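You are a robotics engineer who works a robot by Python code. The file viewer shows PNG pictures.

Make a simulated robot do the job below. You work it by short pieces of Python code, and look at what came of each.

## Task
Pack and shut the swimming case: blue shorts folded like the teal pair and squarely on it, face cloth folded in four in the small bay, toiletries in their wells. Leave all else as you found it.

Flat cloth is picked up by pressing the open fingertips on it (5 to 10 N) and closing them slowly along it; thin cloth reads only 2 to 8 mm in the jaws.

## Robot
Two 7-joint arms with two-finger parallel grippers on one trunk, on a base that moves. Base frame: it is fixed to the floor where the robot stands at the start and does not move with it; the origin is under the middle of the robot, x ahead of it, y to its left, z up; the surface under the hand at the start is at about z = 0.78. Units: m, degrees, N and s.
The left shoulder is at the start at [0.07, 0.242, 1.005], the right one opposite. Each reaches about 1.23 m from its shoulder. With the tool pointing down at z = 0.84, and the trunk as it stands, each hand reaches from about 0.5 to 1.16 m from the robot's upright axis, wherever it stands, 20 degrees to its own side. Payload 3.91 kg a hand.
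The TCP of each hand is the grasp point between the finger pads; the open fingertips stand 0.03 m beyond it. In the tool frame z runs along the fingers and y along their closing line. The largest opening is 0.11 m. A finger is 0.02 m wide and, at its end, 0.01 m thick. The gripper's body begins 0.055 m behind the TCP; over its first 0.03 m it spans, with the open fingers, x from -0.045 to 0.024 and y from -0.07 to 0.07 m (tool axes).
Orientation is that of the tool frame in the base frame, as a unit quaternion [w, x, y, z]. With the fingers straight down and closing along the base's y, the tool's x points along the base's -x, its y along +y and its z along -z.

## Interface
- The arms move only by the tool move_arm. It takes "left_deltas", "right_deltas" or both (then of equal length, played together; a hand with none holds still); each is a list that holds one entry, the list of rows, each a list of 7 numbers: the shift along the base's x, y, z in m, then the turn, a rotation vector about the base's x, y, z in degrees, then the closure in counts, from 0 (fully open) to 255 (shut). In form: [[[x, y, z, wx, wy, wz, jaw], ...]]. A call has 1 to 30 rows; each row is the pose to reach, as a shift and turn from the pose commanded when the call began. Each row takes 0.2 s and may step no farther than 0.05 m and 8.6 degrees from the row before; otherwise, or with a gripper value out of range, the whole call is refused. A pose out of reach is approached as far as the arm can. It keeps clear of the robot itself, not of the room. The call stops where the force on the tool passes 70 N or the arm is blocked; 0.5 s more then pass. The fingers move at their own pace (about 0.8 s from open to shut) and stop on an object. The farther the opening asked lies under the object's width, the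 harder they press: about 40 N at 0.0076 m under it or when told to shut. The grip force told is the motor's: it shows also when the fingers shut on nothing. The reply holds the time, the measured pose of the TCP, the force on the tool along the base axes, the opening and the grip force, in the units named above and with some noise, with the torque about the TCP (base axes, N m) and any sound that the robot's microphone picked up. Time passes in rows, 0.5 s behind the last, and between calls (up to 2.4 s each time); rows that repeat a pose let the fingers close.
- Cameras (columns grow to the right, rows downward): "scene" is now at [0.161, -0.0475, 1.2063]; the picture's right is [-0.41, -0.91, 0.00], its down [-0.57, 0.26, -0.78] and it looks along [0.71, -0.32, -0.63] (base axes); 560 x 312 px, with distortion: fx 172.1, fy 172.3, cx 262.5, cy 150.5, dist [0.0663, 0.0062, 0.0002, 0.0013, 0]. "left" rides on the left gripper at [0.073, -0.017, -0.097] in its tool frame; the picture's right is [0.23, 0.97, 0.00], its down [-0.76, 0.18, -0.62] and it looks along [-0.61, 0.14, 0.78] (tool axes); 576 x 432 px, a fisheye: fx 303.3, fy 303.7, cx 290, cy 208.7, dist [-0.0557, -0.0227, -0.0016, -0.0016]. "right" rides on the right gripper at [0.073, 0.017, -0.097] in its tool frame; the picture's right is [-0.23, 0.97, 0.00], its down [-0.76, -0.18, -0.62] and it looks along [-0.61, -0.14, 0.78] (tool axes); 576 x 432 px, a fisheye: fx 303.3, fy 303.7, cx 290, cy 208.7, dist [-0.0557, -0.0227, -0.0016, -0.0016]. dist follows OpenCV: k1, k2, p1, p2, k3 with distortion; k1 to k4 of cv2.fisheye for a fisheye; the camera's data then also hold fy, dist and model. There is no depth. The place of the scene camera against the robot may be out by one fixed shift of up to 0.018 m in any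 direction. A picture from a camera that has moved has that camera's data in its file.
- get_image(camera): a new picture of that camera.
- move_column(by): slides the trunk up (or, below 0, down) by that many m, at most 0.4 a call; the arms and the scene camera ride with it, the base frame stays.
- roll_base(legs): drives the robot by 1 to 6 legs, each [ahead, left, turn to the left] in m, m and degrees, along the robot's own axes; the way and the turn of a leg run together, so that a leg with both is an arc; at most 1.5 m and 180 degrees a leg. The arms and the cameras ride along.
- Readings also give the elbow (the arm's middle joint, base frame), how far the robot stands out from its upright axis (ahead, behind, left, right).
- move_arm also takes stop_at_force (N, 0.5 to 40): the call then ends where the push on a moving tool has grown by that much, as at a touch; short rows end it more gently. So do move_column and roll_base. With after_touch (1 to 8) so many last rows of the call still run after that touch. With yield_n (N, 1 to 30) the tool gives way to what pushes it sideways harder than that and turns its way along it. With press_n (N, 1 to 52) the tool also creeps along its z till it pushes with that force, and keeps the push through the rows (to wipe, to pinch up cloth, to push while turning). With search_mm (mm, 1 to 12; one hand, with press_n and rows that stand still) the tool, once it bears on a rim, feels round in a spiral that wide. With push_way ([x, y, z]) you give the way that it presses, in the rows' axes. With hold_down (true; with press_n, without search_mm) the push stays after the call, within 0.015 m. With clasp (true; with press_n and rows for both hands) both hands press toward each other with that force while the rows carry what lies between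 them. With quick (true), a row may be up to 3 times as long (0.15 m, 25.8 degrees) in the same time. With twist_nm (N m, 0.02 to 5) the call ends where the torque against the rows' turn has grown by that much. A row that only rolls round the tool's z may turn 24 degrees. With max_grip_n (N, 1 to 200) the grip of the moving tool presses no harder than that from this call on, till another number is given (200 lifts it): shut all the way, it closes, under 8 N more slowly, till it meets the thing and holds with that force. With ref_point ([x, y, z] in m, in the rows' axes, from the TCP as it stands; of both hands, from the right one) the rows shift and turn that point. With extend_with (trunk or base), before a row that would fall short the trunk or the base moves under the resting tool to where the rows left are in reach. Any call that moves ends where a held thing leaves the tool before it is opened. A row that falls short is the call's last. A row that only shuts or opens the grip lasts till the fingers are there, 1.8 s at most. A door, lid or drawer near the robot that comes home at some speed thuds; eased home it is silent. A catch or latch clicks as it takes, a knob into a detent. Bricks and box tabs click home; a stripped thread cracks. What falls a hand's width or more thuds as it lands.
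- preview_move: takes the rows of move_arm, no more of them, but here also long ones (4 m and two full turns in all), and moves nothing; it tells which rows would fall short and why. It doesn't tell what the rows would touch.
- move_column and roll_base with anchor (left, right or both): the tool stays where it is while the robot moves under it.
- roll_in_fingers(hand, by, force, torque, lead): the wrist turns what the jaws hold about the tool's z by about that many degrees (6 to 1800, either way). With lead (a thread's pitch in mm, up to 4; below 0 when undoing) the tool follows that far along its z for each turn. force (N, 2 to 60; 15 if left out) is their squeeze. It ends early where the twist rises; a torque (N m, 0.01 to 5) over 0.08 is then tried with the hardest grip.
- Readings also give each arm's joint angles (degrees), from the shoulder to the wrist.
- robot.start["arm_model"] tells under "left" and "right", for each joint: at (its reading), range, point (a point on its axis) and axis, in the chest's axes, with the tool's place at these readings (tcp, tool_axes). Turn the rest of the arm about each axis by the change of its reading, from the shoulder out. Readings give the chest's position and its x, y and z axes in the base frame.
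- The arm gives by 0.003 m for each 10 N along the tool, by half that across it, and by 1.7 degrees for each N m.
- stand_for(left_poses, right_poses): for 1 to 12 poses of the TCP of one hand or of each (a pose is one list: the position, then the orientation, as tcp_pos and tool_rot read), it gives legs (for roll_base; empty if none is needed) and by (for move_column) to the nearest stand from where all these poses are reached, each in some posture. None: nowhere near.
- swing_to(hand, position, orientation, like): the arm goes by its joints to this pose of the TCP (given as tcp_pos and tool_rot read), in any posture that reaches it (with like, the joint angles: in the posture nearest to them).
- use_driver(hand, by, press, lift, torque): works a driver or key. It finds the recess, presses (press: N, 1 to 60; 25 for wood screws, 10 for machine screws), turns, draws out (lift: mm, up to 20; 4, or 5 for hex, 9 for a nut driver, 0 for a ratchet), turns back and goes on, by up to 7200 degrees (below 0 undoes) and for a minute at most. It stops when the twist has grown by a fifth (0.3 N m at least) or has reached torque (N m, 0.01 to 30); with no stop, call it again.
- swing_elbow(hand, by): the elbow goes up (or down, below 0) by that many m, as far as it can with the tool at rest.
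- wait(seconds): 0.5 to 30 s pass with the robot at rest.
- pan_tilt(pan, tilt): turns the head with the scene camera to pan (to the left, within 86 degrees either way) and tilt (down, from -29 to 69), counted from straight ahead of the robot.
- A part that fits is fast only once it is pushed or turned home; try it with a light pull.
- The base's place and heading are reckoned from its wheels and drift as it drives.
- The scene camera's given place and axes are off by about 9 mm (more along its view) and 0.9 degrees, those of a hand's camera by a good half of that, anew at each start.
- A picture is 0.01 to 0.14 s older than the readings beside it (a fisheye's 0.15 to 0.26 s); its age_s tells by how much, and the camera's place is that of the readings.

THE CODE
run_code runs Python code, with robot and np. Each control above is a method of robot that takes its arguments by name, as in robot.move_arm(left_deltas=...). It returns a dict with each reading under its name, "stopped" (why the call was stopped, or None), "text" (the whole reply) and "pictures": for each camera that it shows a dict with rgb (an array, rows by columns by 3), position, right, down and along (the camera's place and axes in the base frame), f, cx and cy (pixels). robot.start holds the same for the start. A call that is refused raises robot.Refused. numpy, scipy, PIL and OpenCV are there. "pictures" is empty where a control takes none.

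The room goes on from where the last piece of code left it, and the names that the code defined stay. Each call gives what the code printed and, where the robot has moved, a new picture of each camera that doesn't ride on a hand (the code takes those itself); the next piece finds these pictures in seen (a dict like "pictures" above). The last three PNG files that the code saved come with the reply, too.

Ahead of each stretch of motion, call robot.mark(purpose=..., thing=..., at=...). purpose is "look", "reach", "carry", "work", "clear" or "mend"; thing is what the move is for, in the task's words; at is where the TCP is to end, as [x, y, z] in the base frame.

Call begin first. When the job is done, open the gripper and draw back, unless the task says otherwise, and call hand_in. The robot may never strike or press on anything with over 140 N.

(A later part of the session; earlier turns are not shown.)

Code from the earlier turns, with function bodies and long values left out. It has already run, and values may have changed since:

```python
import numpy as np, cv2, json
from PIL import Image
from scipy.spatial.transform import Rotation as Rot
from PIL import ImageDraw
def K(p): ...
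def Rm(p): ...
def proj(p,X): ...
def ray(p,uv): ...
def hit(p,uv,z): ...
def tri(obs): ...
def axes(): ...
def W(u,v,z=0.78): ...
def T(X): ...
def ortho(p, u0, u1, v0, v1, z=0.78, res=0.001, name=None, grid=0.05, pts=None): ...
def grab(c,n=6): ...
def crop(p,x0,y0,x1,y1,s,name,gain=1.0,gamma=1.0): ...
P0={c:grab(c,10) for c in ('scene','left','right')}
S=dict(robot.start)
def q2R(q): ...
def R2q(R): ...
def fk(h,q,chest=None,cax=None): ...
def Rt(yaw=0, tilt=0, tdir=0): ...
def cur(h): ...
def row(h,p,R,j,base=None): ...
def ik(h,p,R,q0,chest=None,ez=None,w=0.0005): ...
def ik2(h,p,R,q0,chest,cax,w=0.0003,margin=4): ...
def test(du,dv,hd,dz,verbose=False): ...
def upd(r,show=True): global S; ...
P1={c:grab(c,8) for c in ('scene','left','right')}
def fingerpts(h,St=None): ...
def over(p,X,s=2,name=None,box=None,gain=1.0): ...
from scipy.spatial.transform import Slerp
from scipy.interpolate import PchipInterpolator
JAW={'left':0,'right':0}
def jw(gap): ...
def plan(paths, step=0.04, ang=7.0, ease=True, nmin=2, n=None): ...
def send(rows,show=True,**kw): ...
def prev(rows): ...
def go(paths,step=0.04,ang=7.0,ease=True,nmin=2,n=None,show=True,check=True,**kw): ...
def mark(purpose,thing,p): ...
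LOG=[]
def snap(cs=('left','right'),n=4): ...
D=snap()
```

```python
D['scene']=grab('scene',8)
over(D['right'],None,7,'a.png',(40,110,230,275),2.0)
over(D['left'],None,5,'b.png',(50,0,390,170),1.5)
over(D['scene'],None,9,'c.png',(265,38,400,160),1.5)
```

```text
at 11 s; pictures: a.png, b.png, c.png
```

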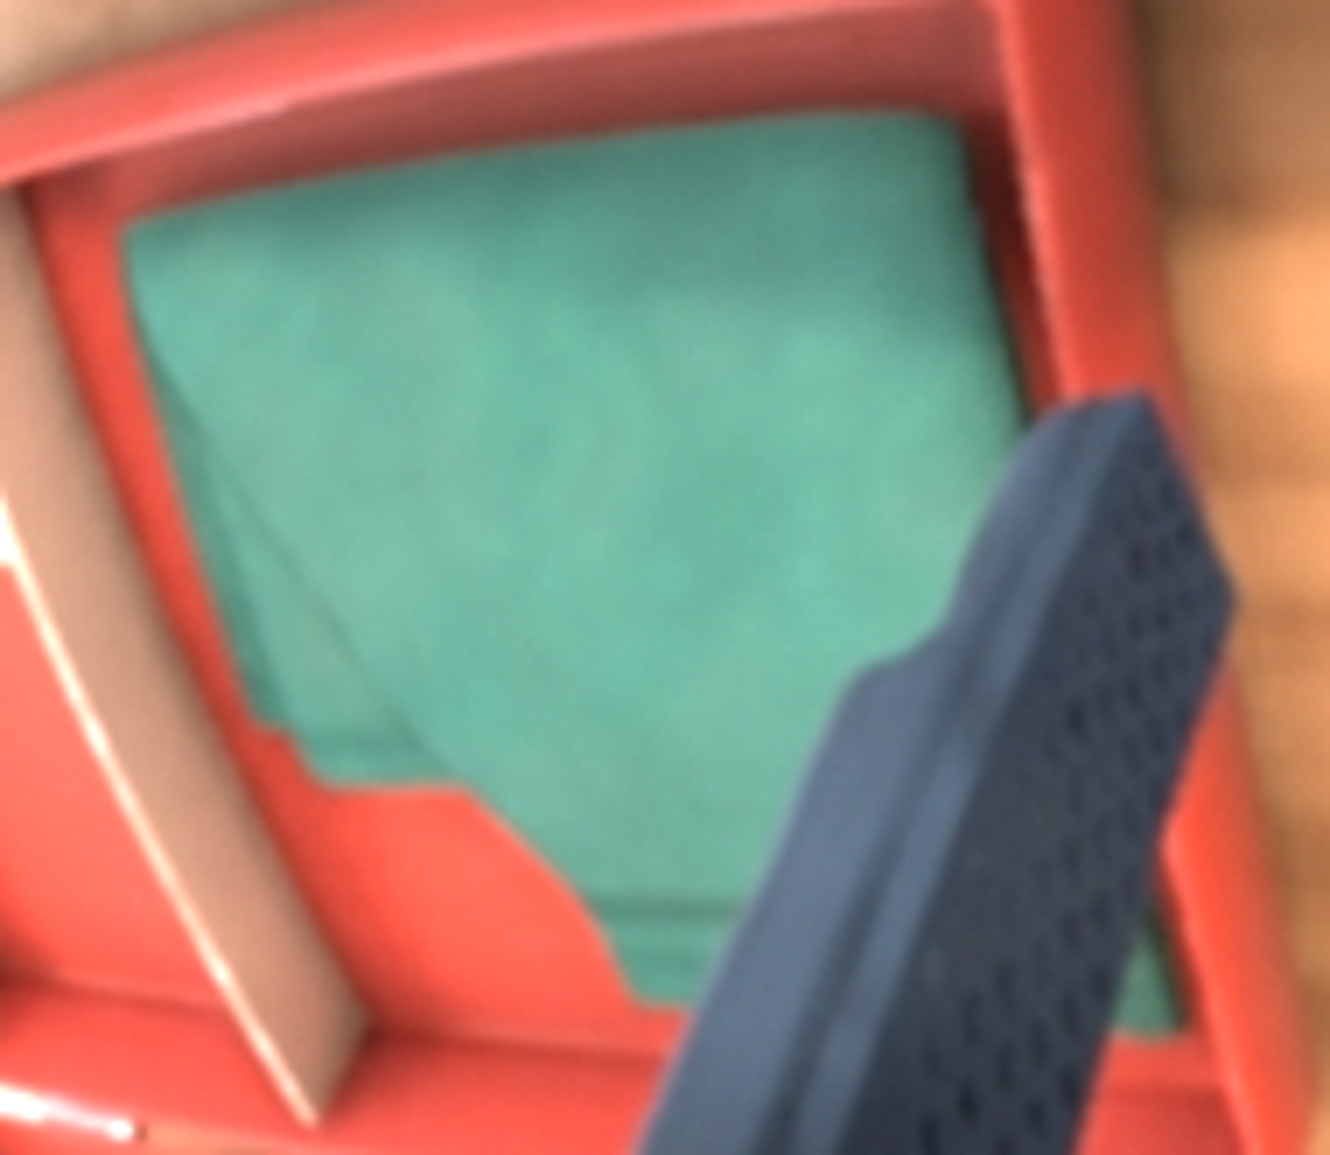

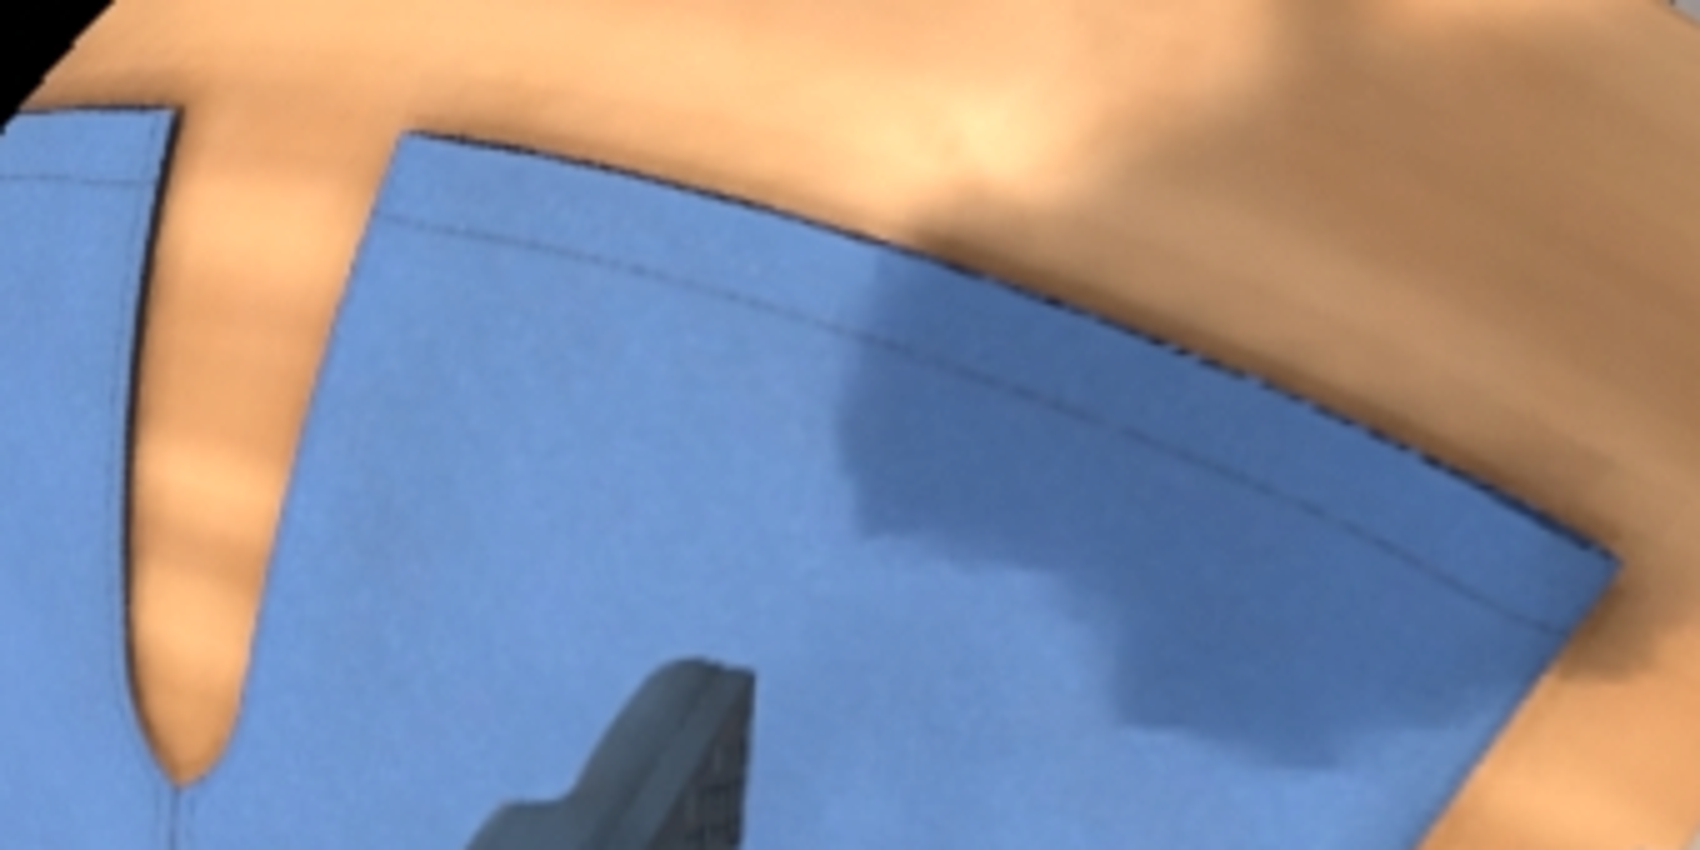

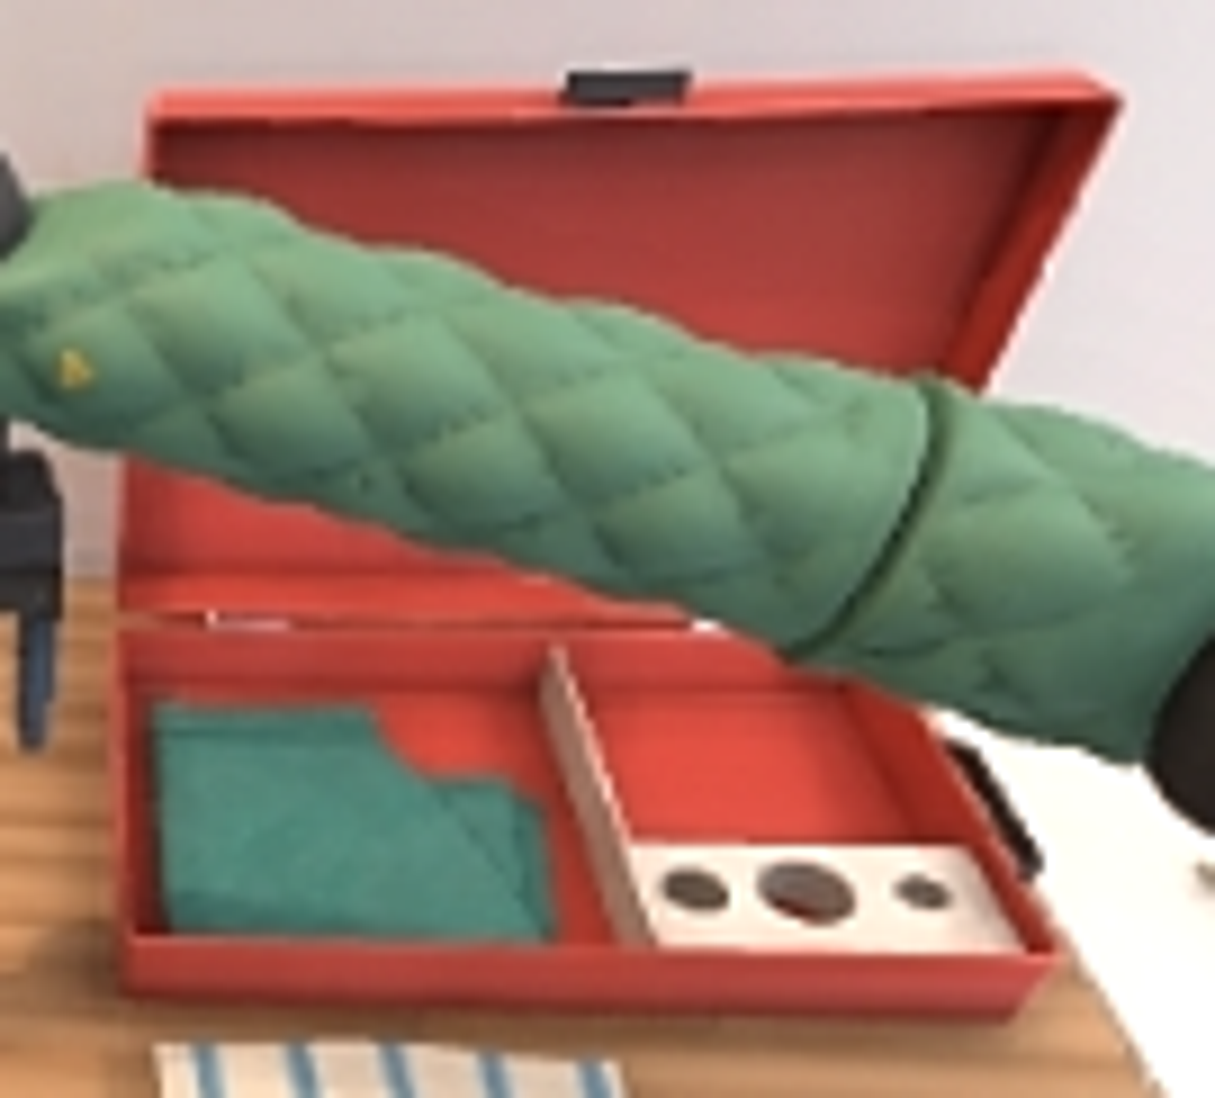

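```python
R0,L0=P0['right'],P0['left'];R2,L2=D['right'],D['left']
pts={'teal waist R':[(R0,(216.2,271.2)),(R2,(130.2,252.1))],
'teal cross':[(R0,(204.2,244.2)),(R2,(106.6,222.4))],
'teal near L':[(R0,(322.5,190.3)),(R2,(175.9,126.9))],
'case FL top':[(R0,(354.5,187.8)),(R2,(180.5,108.5))],
'crotch':[(R0,(521.5,179.5)),(R2,(486,60.5)),(L0,(114,114.5)),(L2,(85.5,156.9))],
'hem L out':[(L0,(382.5,136.5)),(L2,(373.5,112.3))],
'hem L in':[(L0,(200.5,7.5)),(L2,(130.5,25.5))],
'waist R':[(L0,(22,194)),(L2,(32,250)),(R2,(356,212))],
'cloth far L':[(R0,(346.3,144)),(R2,(179,65))],
'cloth far R':[(R0,(163.5,111.5)),(R2,(41.5,99))],
}
for k,o in pts.items():
    X,e=tri(o); print(k,T(X),e)
print('teal at z .80',T(hit(R2,[(130.2,252.1),(209,257),(175.9,126.9),(57.5,142)],0.80)))
print('teal hems',T(hit(R2,[(106.6,222.4),(85,220.5),(76,212.5)],0.793)))
print('blue',T(hit(R2,[(356,212),(516,211),(356,191),(523,193),(456,190)],0.787)))
ortho(L2,0.48,1.05,0.0,0.62,z=0.784,res=0.0006,name='o3.png')
```

```text
teal waist R [ 1.0353 -0.2204  0.7936] [0.0001, 0.0001]
teal cross [ 0.9725 -0.242   0.7916] [0.0001, 0.0001]
teal near L [ 0.8318 -0.0808  0.7933] [0.0004, 0.0004]
case FL top [ 0.7958 -0.0541  0.8334] [0.0013, 0.0013]
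crotch [0.738  0.2771 0.7856] [0.0029, 0.0016, 0.0012, 0.0018]
hem L out [0.5949 0.5012 0.8206] [0.0007, 0.0007]
hem L in [0.5969 0.3098 0.7966] [0.0006, 0.0006]
waist R [0.9632 0.1303 0.7911] [0.0014, 0.0031, 0.0044]
cloth far L [ 0.761  -0.0673  0.7878] [0.0009, 0.0009]
cloth far R [ 0.7513 -0.3033  0.7875] [0.0012, 0.0012]
teal at z .80 [[ 1.028  -0.2144  0.8   ]
 [ 1.0319 -0.0771  0.8   ]
 [ 0.8288 -0.0776  0.8   ]
 [ 0.8209 -0.2735  0.8   ]]
teal hems [[ 0.9714 -0.2407  0.793 ]
 [ 0.9679 -0.2895  0.793 ]
 [ 0.951  -0.3029  0.793 ]]
blue [[0.9614 0.1287 0.787 ]
 [0.9662 0.4238 0.787 ]
 [0.9278 0.1249 0.787 ]
 [0.9286 0.4222 0.787 ]
 [0.9256 0.271  0.787 ]]
at 11 s; pictures: o3.png
```

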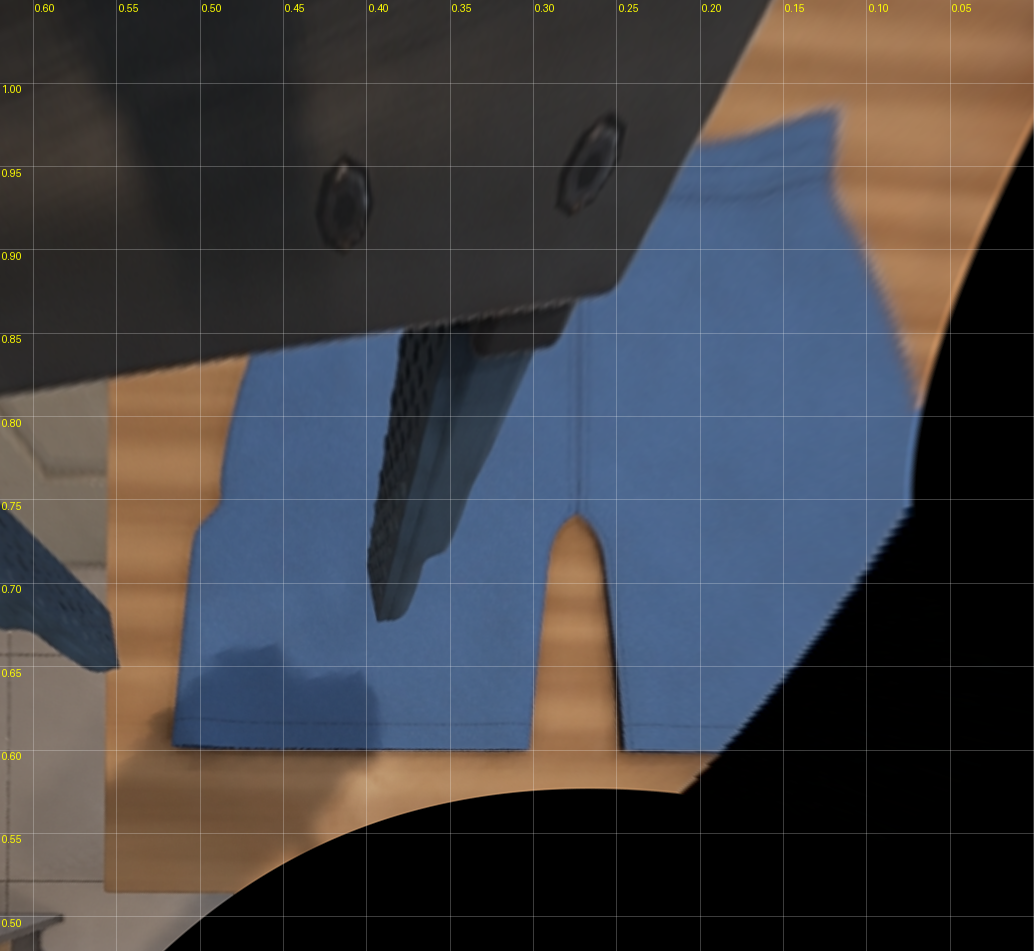

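```python
GAP=0.046
mark('reach','blue shorts',W(0.925,0.39,0.812))
go({'left':[(W(0.628,0.47,0.875),Rt(3),jw(0.06)),(W(0.63,0.478,0.845),Rt(0),jw(GAP))],
    'right':[(W(0.905,0.33,0.905),Rt(3),jw(0.06)),(W(0.925,0.39,0.85),Rt(0),jw(GAP))]})
D=snap()
def foot(h,z=0.785):
    f=T(fingerpts(h)); return f
ortho(D['left'],0.55,0.75,0.36,0.58,z=0.785,res=0.0003,name='a.png',grid=0.02,pts=foot('left'))
ortho(D['right'],0.82,1.02,0.25,0.50,z=0.787,res=0.0003,name='b.png',grid=0.02,pts=foot('right'))
over(D['right'],None,2,'c.png',gain=1.3)
```

```text
t=15.1 stopped=None
left T=[0.6303 0.4775 0.843 ] F=[-0.6, -0.4, 0.7] w=0.0459 g=0.1 elbow=[0.22 0.77 1.1 ] q=[48.6, 69.4, -65.0, 119.8, 70.5, -84.3, 40.4]
right T=[0.9253 0.3902 0.8503] F=[0.2, -0.8, 0.5] w=0.0459 g=0.0 elbow=[ 0.67 -0.05  1.08] q=[71.9, -7.8, -79.0, 49.7, -112.5, 87.6, -116.3]
left joints allow a turn about the tool's z of: [210.0, -130.0]
right joints allow a turn about the tool's z of: [300.0, -50.0]
at 15 s; pictures: scene, a.png, b.png, c.png
```

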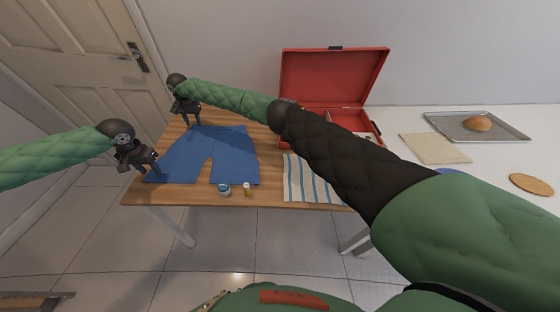

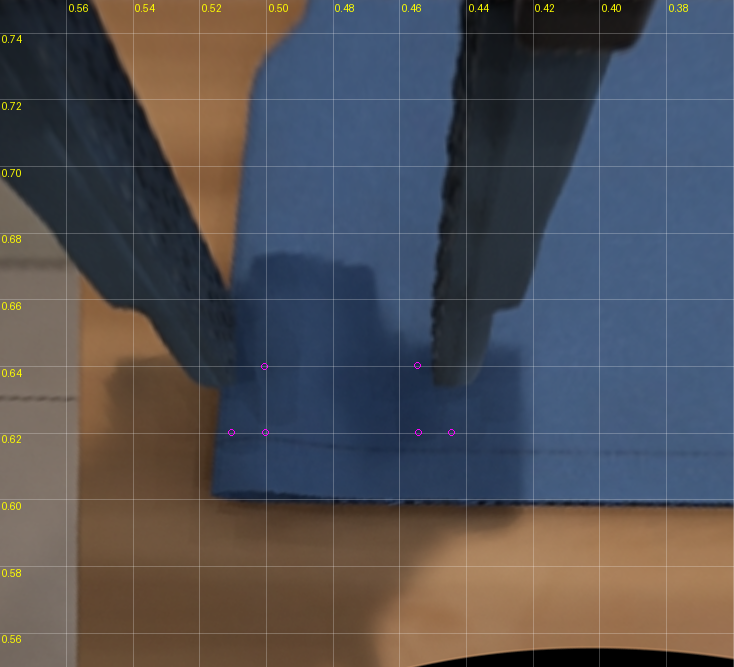

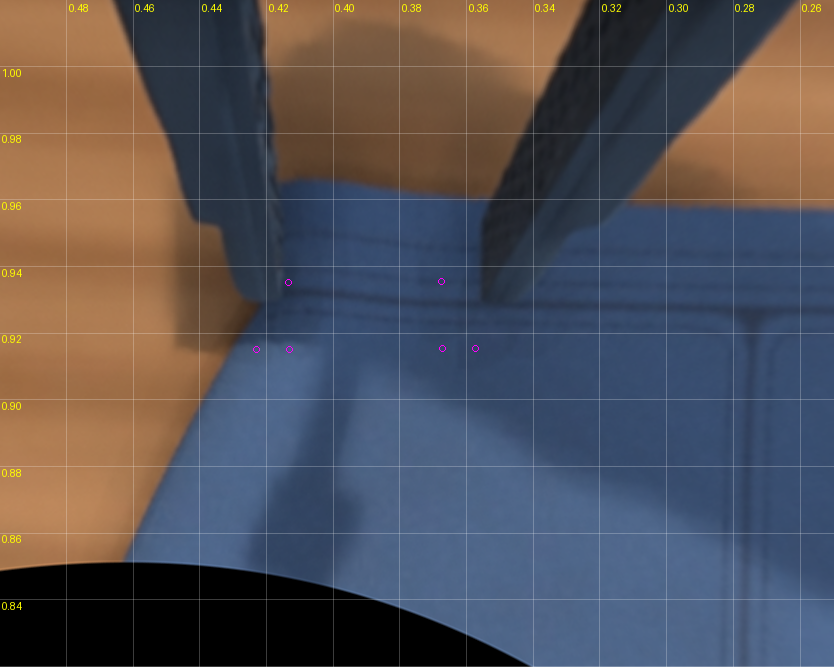

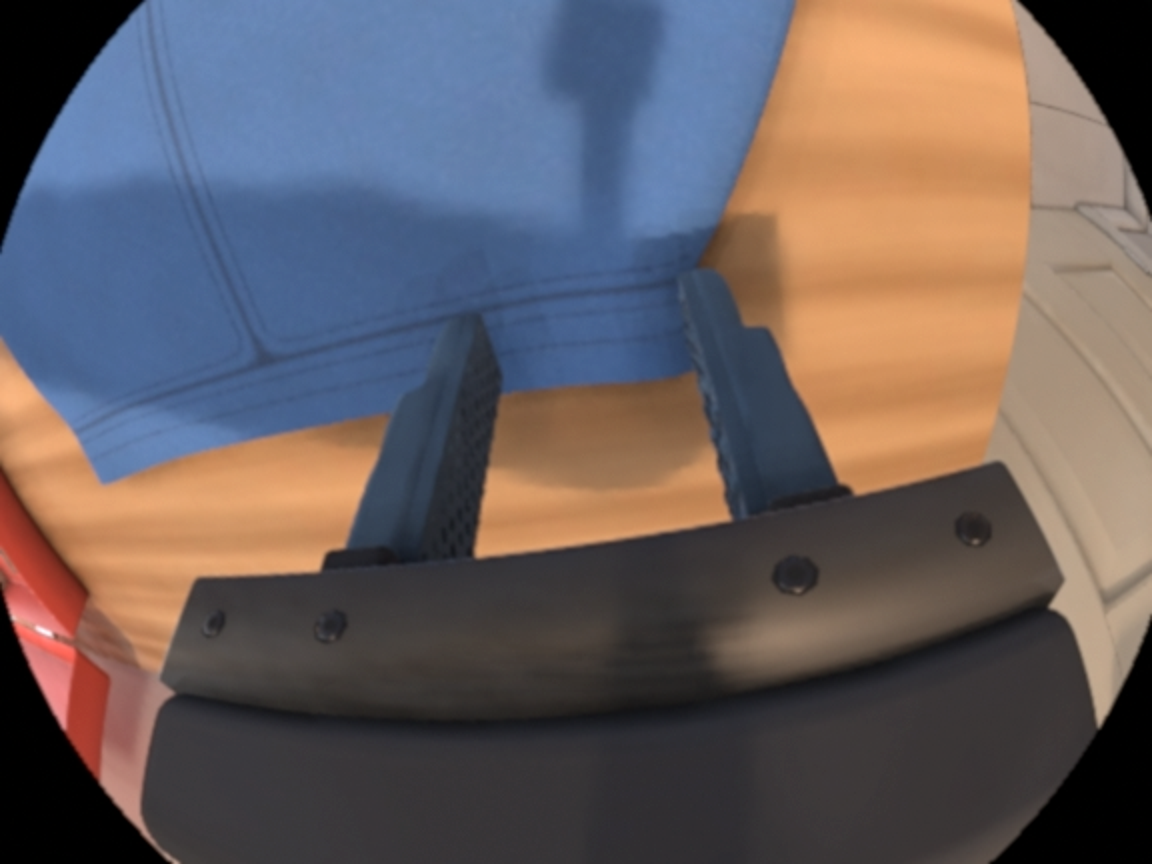

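```python
rows=plan({'left':[(W(0.63,0.477,0.821),Rt(0),jw(GAP))],'right':[(W(0.925,0.387,0.821),Rt(0),jw(GAP))]},n=3)
for h in rows: rows[h]+= [rows[h][-1]]*5
r=send(rows,press_n=7)
print(r['text'])
D=snap()
over(D['left'],None,2,'a.png',gain=1.4); over(D['right'],None,2,'b.png',gain=1.4)
```

```text
t=16.9 stopped=None
left T=[0.6285 0.4766 0.812 ] F=[0.0, -0.7, 9.2] w=0.0459 g=0.0 elbow=[0.22 0.76 1.09] q=[46.6, 68.3, -65.9, 118.0, 68.4, -82.1, 39.4]
right T=[0.9254 0.3855 0.814 ] F=[-2.3, 0.6, 8.9] w=0.0459 g=0.9 elbow=[ 0.66 -0.05  1.07] q=[70.3, -8.7, -80.3, 46.7, -113.0, 85.2, -117.1]
left joints allow a turn about the tool's z of: [210.0, -130.0]
right joints allow a turn about the tool's z of: [300.0, -50.0]
time_s: 16.9
left_tcp_pos: [0.768, 0.1798, 0.812]
left_tool_rot: [0.0, 0.211, 0.977, -0.002]
left_wrist_force: [0.0, -0.7, 9.2]
left_mean force: [-0.25, -0.52, 5.54]
left_moment: [0.01, -0.01, 0.01]
left_gripper_width: 0.0459
left_grip_force: 0.0
left_joint angles: [46.6, 68.3, -65.9, 118.0, 68.4, -82.1, 39.4]
left_elbow: [0.5084, 0.6035, 1.0892]
right_tcp_pos: [1.0022, -0.0242, 0.814]
right_tool_rot: [0.0, 0.211, 0.978, -0.001]
right_wrist_force: [-2.3, 0.6, 8.9]
right_mean force: [-0.92, 0.44, 6.73]
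right_moment: [-0.04, 0.05, 0.0]
right_gripper_width: 0.0459
right_grip_force: 0.9
right_joint angles: [70.3, -8.7, -80.3, 46.7, -113.0, 85.2, -117.1]
right_elbow: [0.5834, -0.3092, 1.0656]
left joints allow a turn about the tool's z of: [210.0, -130.0]
right joints allow a turn about the tool's z of: [300.0, -50.0]
trunk travel left (down, up): [-0.682, 0.258]
robot x, y, heading: [0.0703, -0.0305, -16.0]
stands out: [0.953, 0.27, 0.829, 0.314]
chest position: [0.0809, -0.0278, 1.2368]
chest axes: [[0.9612, -0.2758, -0.0079], [0.2757, 0.9612, -0.0047], [0.0089, 0.0023, 1.0]]
head pan, tilt: [-6.1, 48.0]
at 17 s; pictures: scene, a.png, b.png
```

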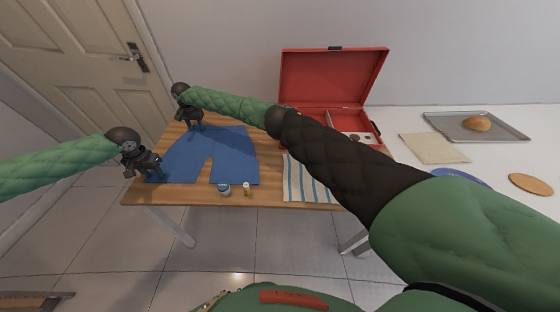

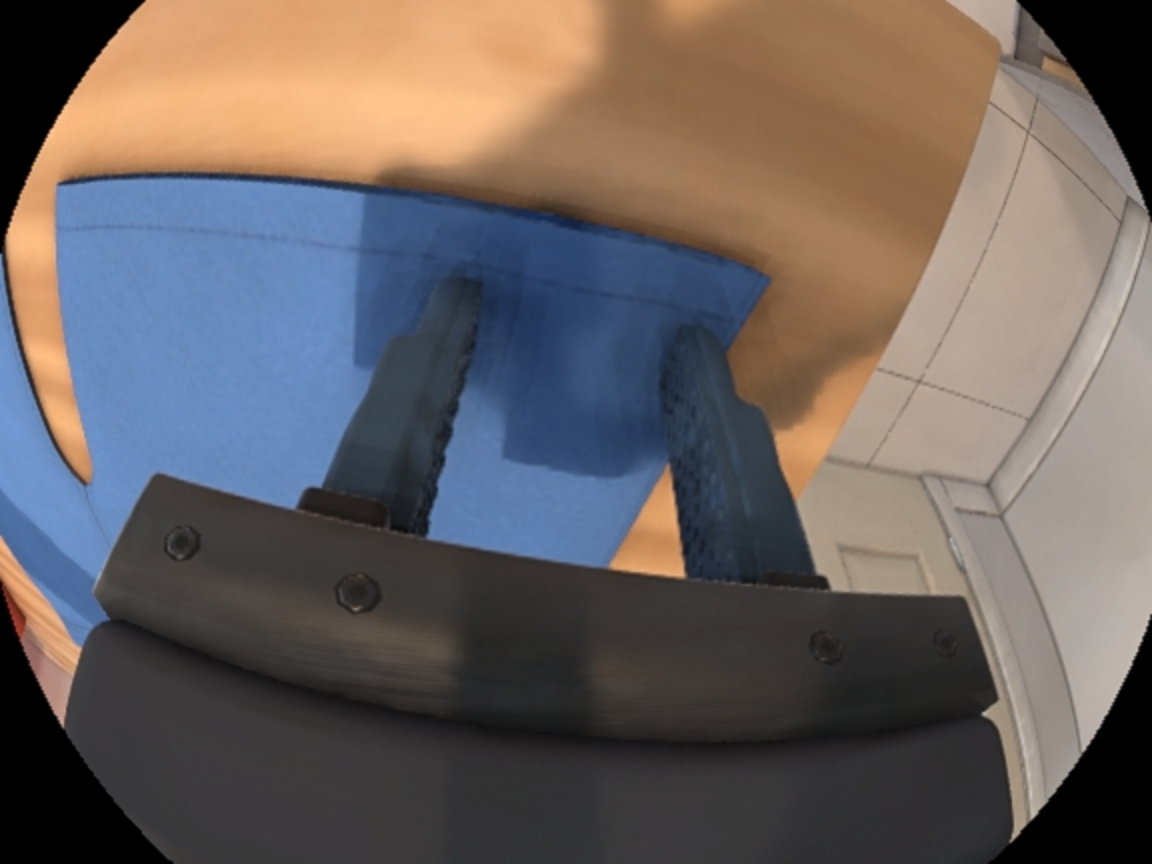

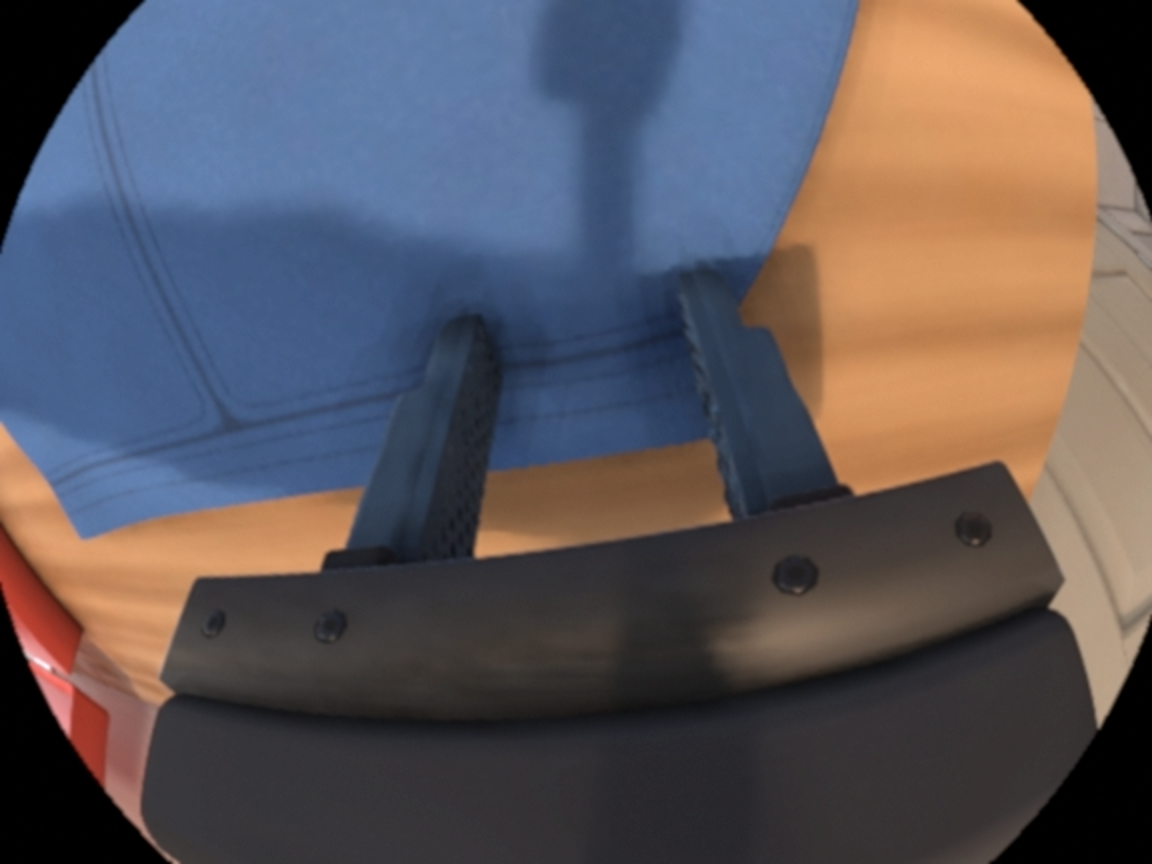

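```python
def pinch(shifts,press=7,n=10,hold=2,**kw):
    rows={}
    for h,sh in shifts.items():
        j0=JAW[h]; rows[h]=[]
        for k in range(1,n+1):
            f=k/n; rows[h].append([float(x) for x in np.r_[np.array(sh)*f,0,0,0]]+[int(round(j0+(255-j0)*f))])
        rows[h]+=[rows[h][-1]]*hold
    return send(rows,press_n=press,**kw)
a_,b_=axes()
r=pinch({'left':-b_*0.019,'right':-b_*0.019})
D=snap()
over(D['left'],None,2,'a.png',gain=1.4); over(D['right'],None,2,'b.png',gain=1.4)
```

```text
t=19.5 stopped=None
left T=[0.6288 0.4602 0.812 ] F=[2.5, 0.7, 7.6] w=0.007 g=10.7 elbow=[0.23 0.76 1.08] q=[46.6, 67.1, -66.0, 119.1, 67.2, -83.0, 41.7]
right T=[0.9241 0.37   0.8143] F=[-0.1, 2.3, 7.3] w=0.0076 g=14.7 elbow=[ 0.67 -0.07  1.06] q=[70.0, -6.1, -80.3, 50.5, -112.7, 85.8, -115.9]
left joints allow a turn about the tool's z of: [210.0, -130.0]
right joints allow a turn about the tool's z of: [300.0, -50.0]
at 20 s; pictures: scene, a.png, b.png
```

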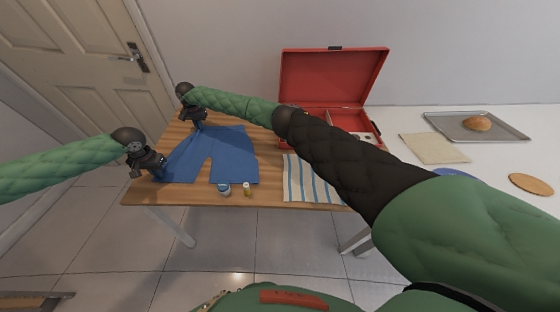

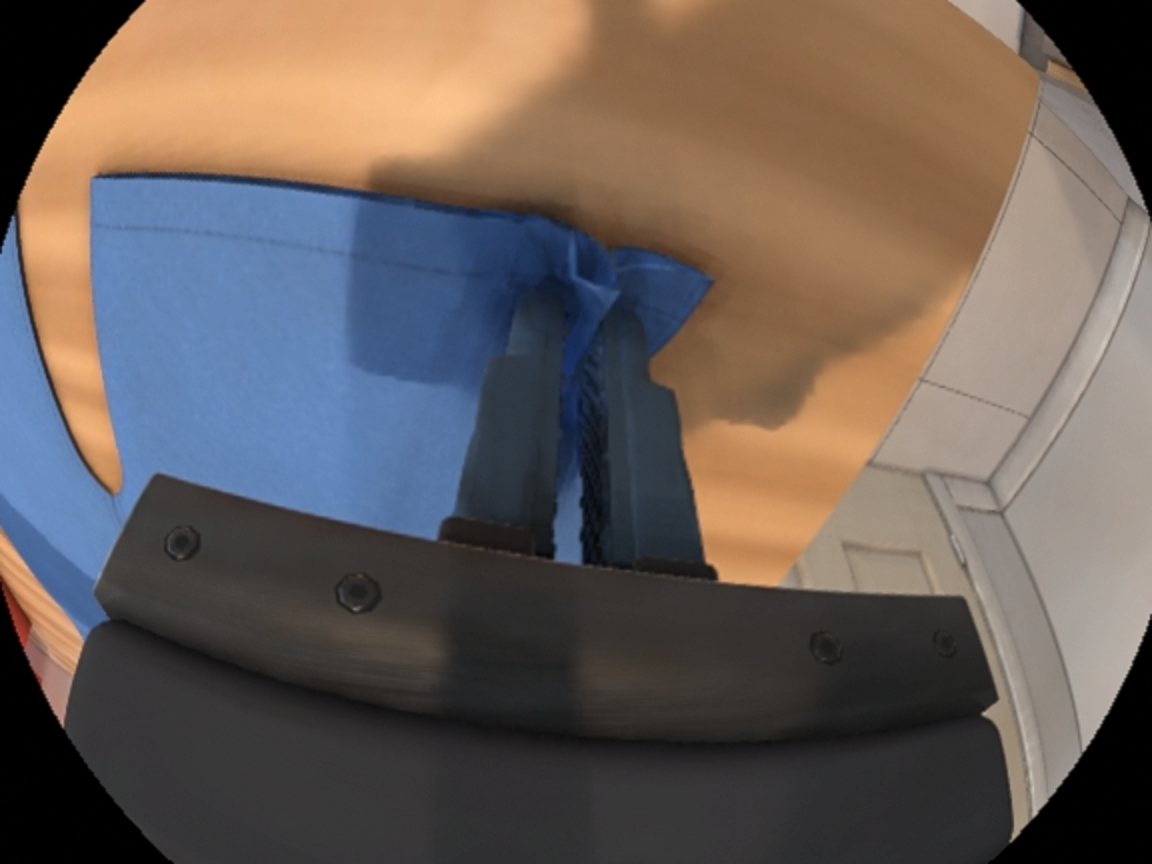

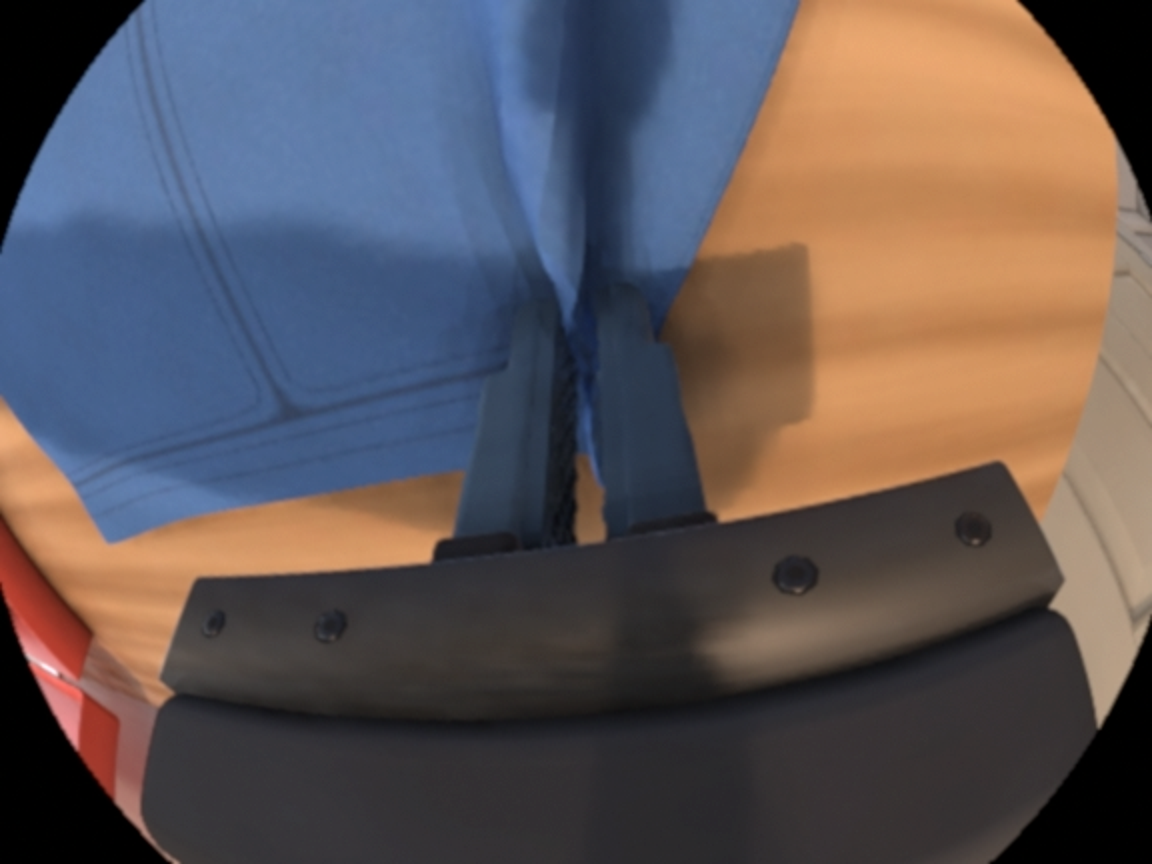

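```python
V0=0.275
LL={'left':0.183,'right':0.093}; UU={'left':0.629,'right':0.924}
def tcp_from_tip(tip,R): return tip-R.apply([0,0,0.03])
def foldpose(h,th,tilt,k=1.0,z0=0.784):
    R=Rt(0,tilt,90); t=np.radians(th); L=LL[h]*k
    return tcp_from_tip(W(UU[h],V0+L*np.cos(t),z0+L*np.sin(t)),R),R,255
wp=[(15,0,0.99),(35,0,0.96),(60,3,0.95),(90,15,0.97),(115,25,0.96)]
paths={h:[foldpose(h,*w) for w in wp] for h in LL}
mark('work','blue shorts',foldpose('left',175,35)[0])
go(paths,step=0.03)
D=snap(('left','right','scene'))
over(D['left'],None,2,'a.png',gain=1.3); over(D['right'],None,2,'b.png',gain=1.3); over(D['scene'],None,6,'c.png',(110,50,330,220),1.3)
```

```text
t=23.6 stopped=None
left T=[0.6302 0.185  0.9703] F=[1.2, -0.9, -0.5] w=0.0053 g=4.2 elbow=[0.54 0.59 1.23] q=[90.2, 34.5, -101.1, 126.6, 80.9, -106.0, 84.5]
right T=[0.925  0.2218 0.8882] F=[-0.9, 0.1, 0.0] w=0.0073 g=13.2 elbow=[ 0.67 -0.29  1.02] q=[63.9, 17.8, -68.3, 81.2, -106.4, 75.5, -116.1]
left joints allow a turn about the tool's z of: [250.0, -90.0]
right joints allow a turn about the tool's z of: [310.0, -50.0]
at 24 s; pictures: scene, a.png, b.png, c.png
```

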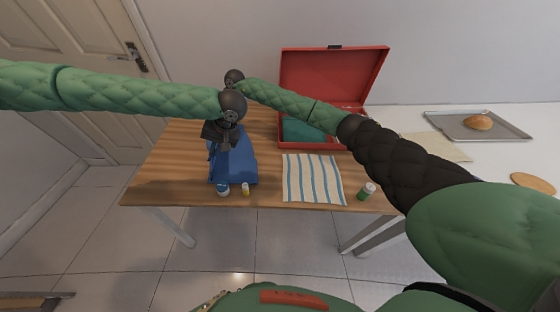

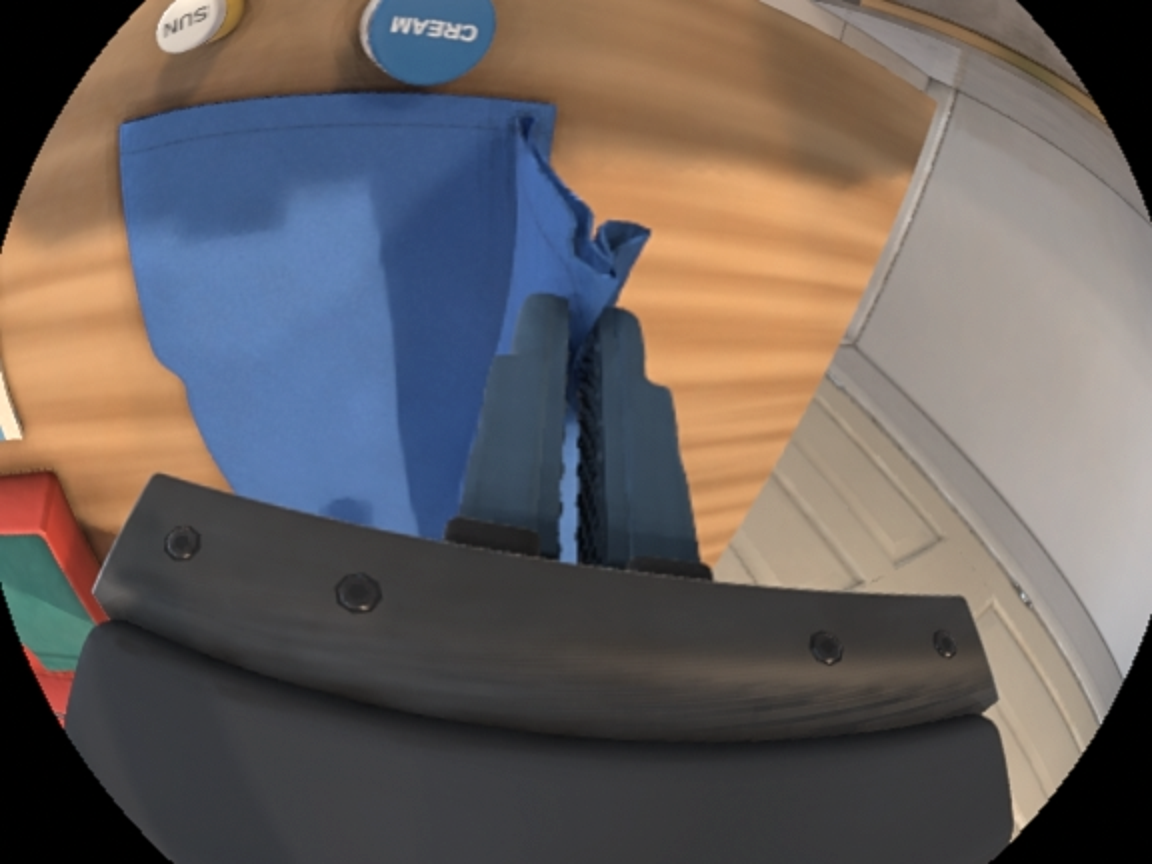

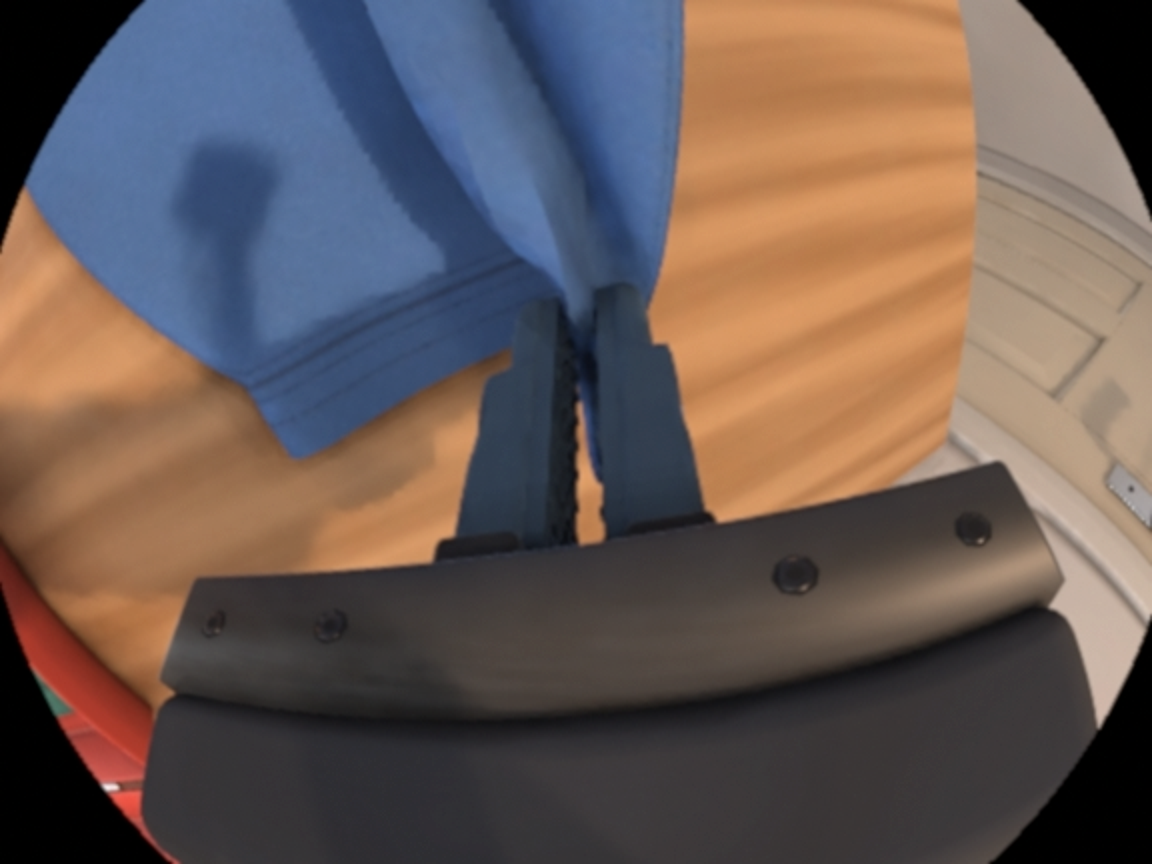

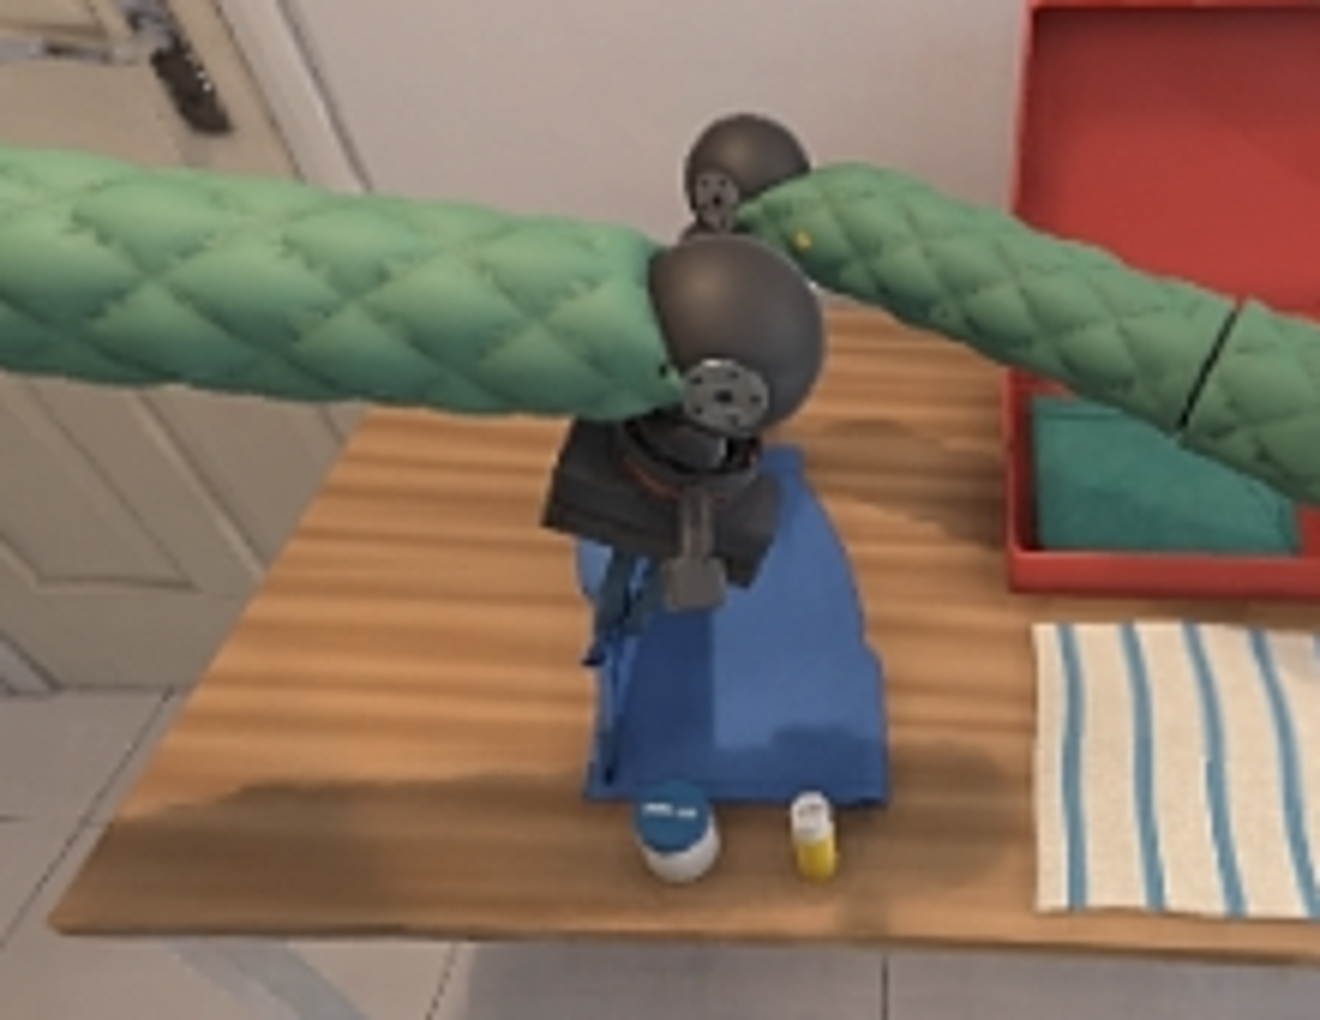

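```python
def tp(u,v,z,R,j=255): return (tcp_from_tip(W(u,v,z),R),R,j)
paths={'left':[tp(0.629,0.192,0.908,Rt(0,28,90)),tp(0.629,0.148,0.862,Rt(0,34,90)),tp(0.629,0.096,0.802,Rt(0,40,90))],
       'right':[tp(0.924,0.228,0.848,Rt(0,28,90)),tp(0.924,0.206,0.828,Rt(0,34,90)),tp(0.924,0.184,0.803,Rt(0,40,90))]}
go(paths,step=0.025)
D=snap(('left','right','scene'))
over(D['left'],None,2,'a.png',gain=1.3); over(D['right'],None,2,'b.png',gain=1.3); over(D['scene'],None,6,'c.png',(110,50,330,220),1.3)
```

```text
t=26.0 stopped=None
left T=[0.6269 0.075  0.8246] F=[1.6, 1.1, -0.3] w=0.0037 g=40.2 elbow=[0.63 0.4  1.2 ] q=[88.6, 11.3, -118.8, 112.5, 80.6, -103.6, 96.2]
right T=[0.9229 0.1627 0.8278] F=[-1.6, 0.4, 0.5] w=0.0069 g=12.5 elbow=[ 0.62 -0.37  0.95] q=[53.9, 24.7, -62.4, 84.3, -101.2, 62.0, -126.5]
left joints allow a turn about the tool's z of: [260.0, -80.0]
right joints allow a turn about the tool's z of: [310.0, -40.0]
at 26 s; pictures: scene, a.png, b.png, c.png
```

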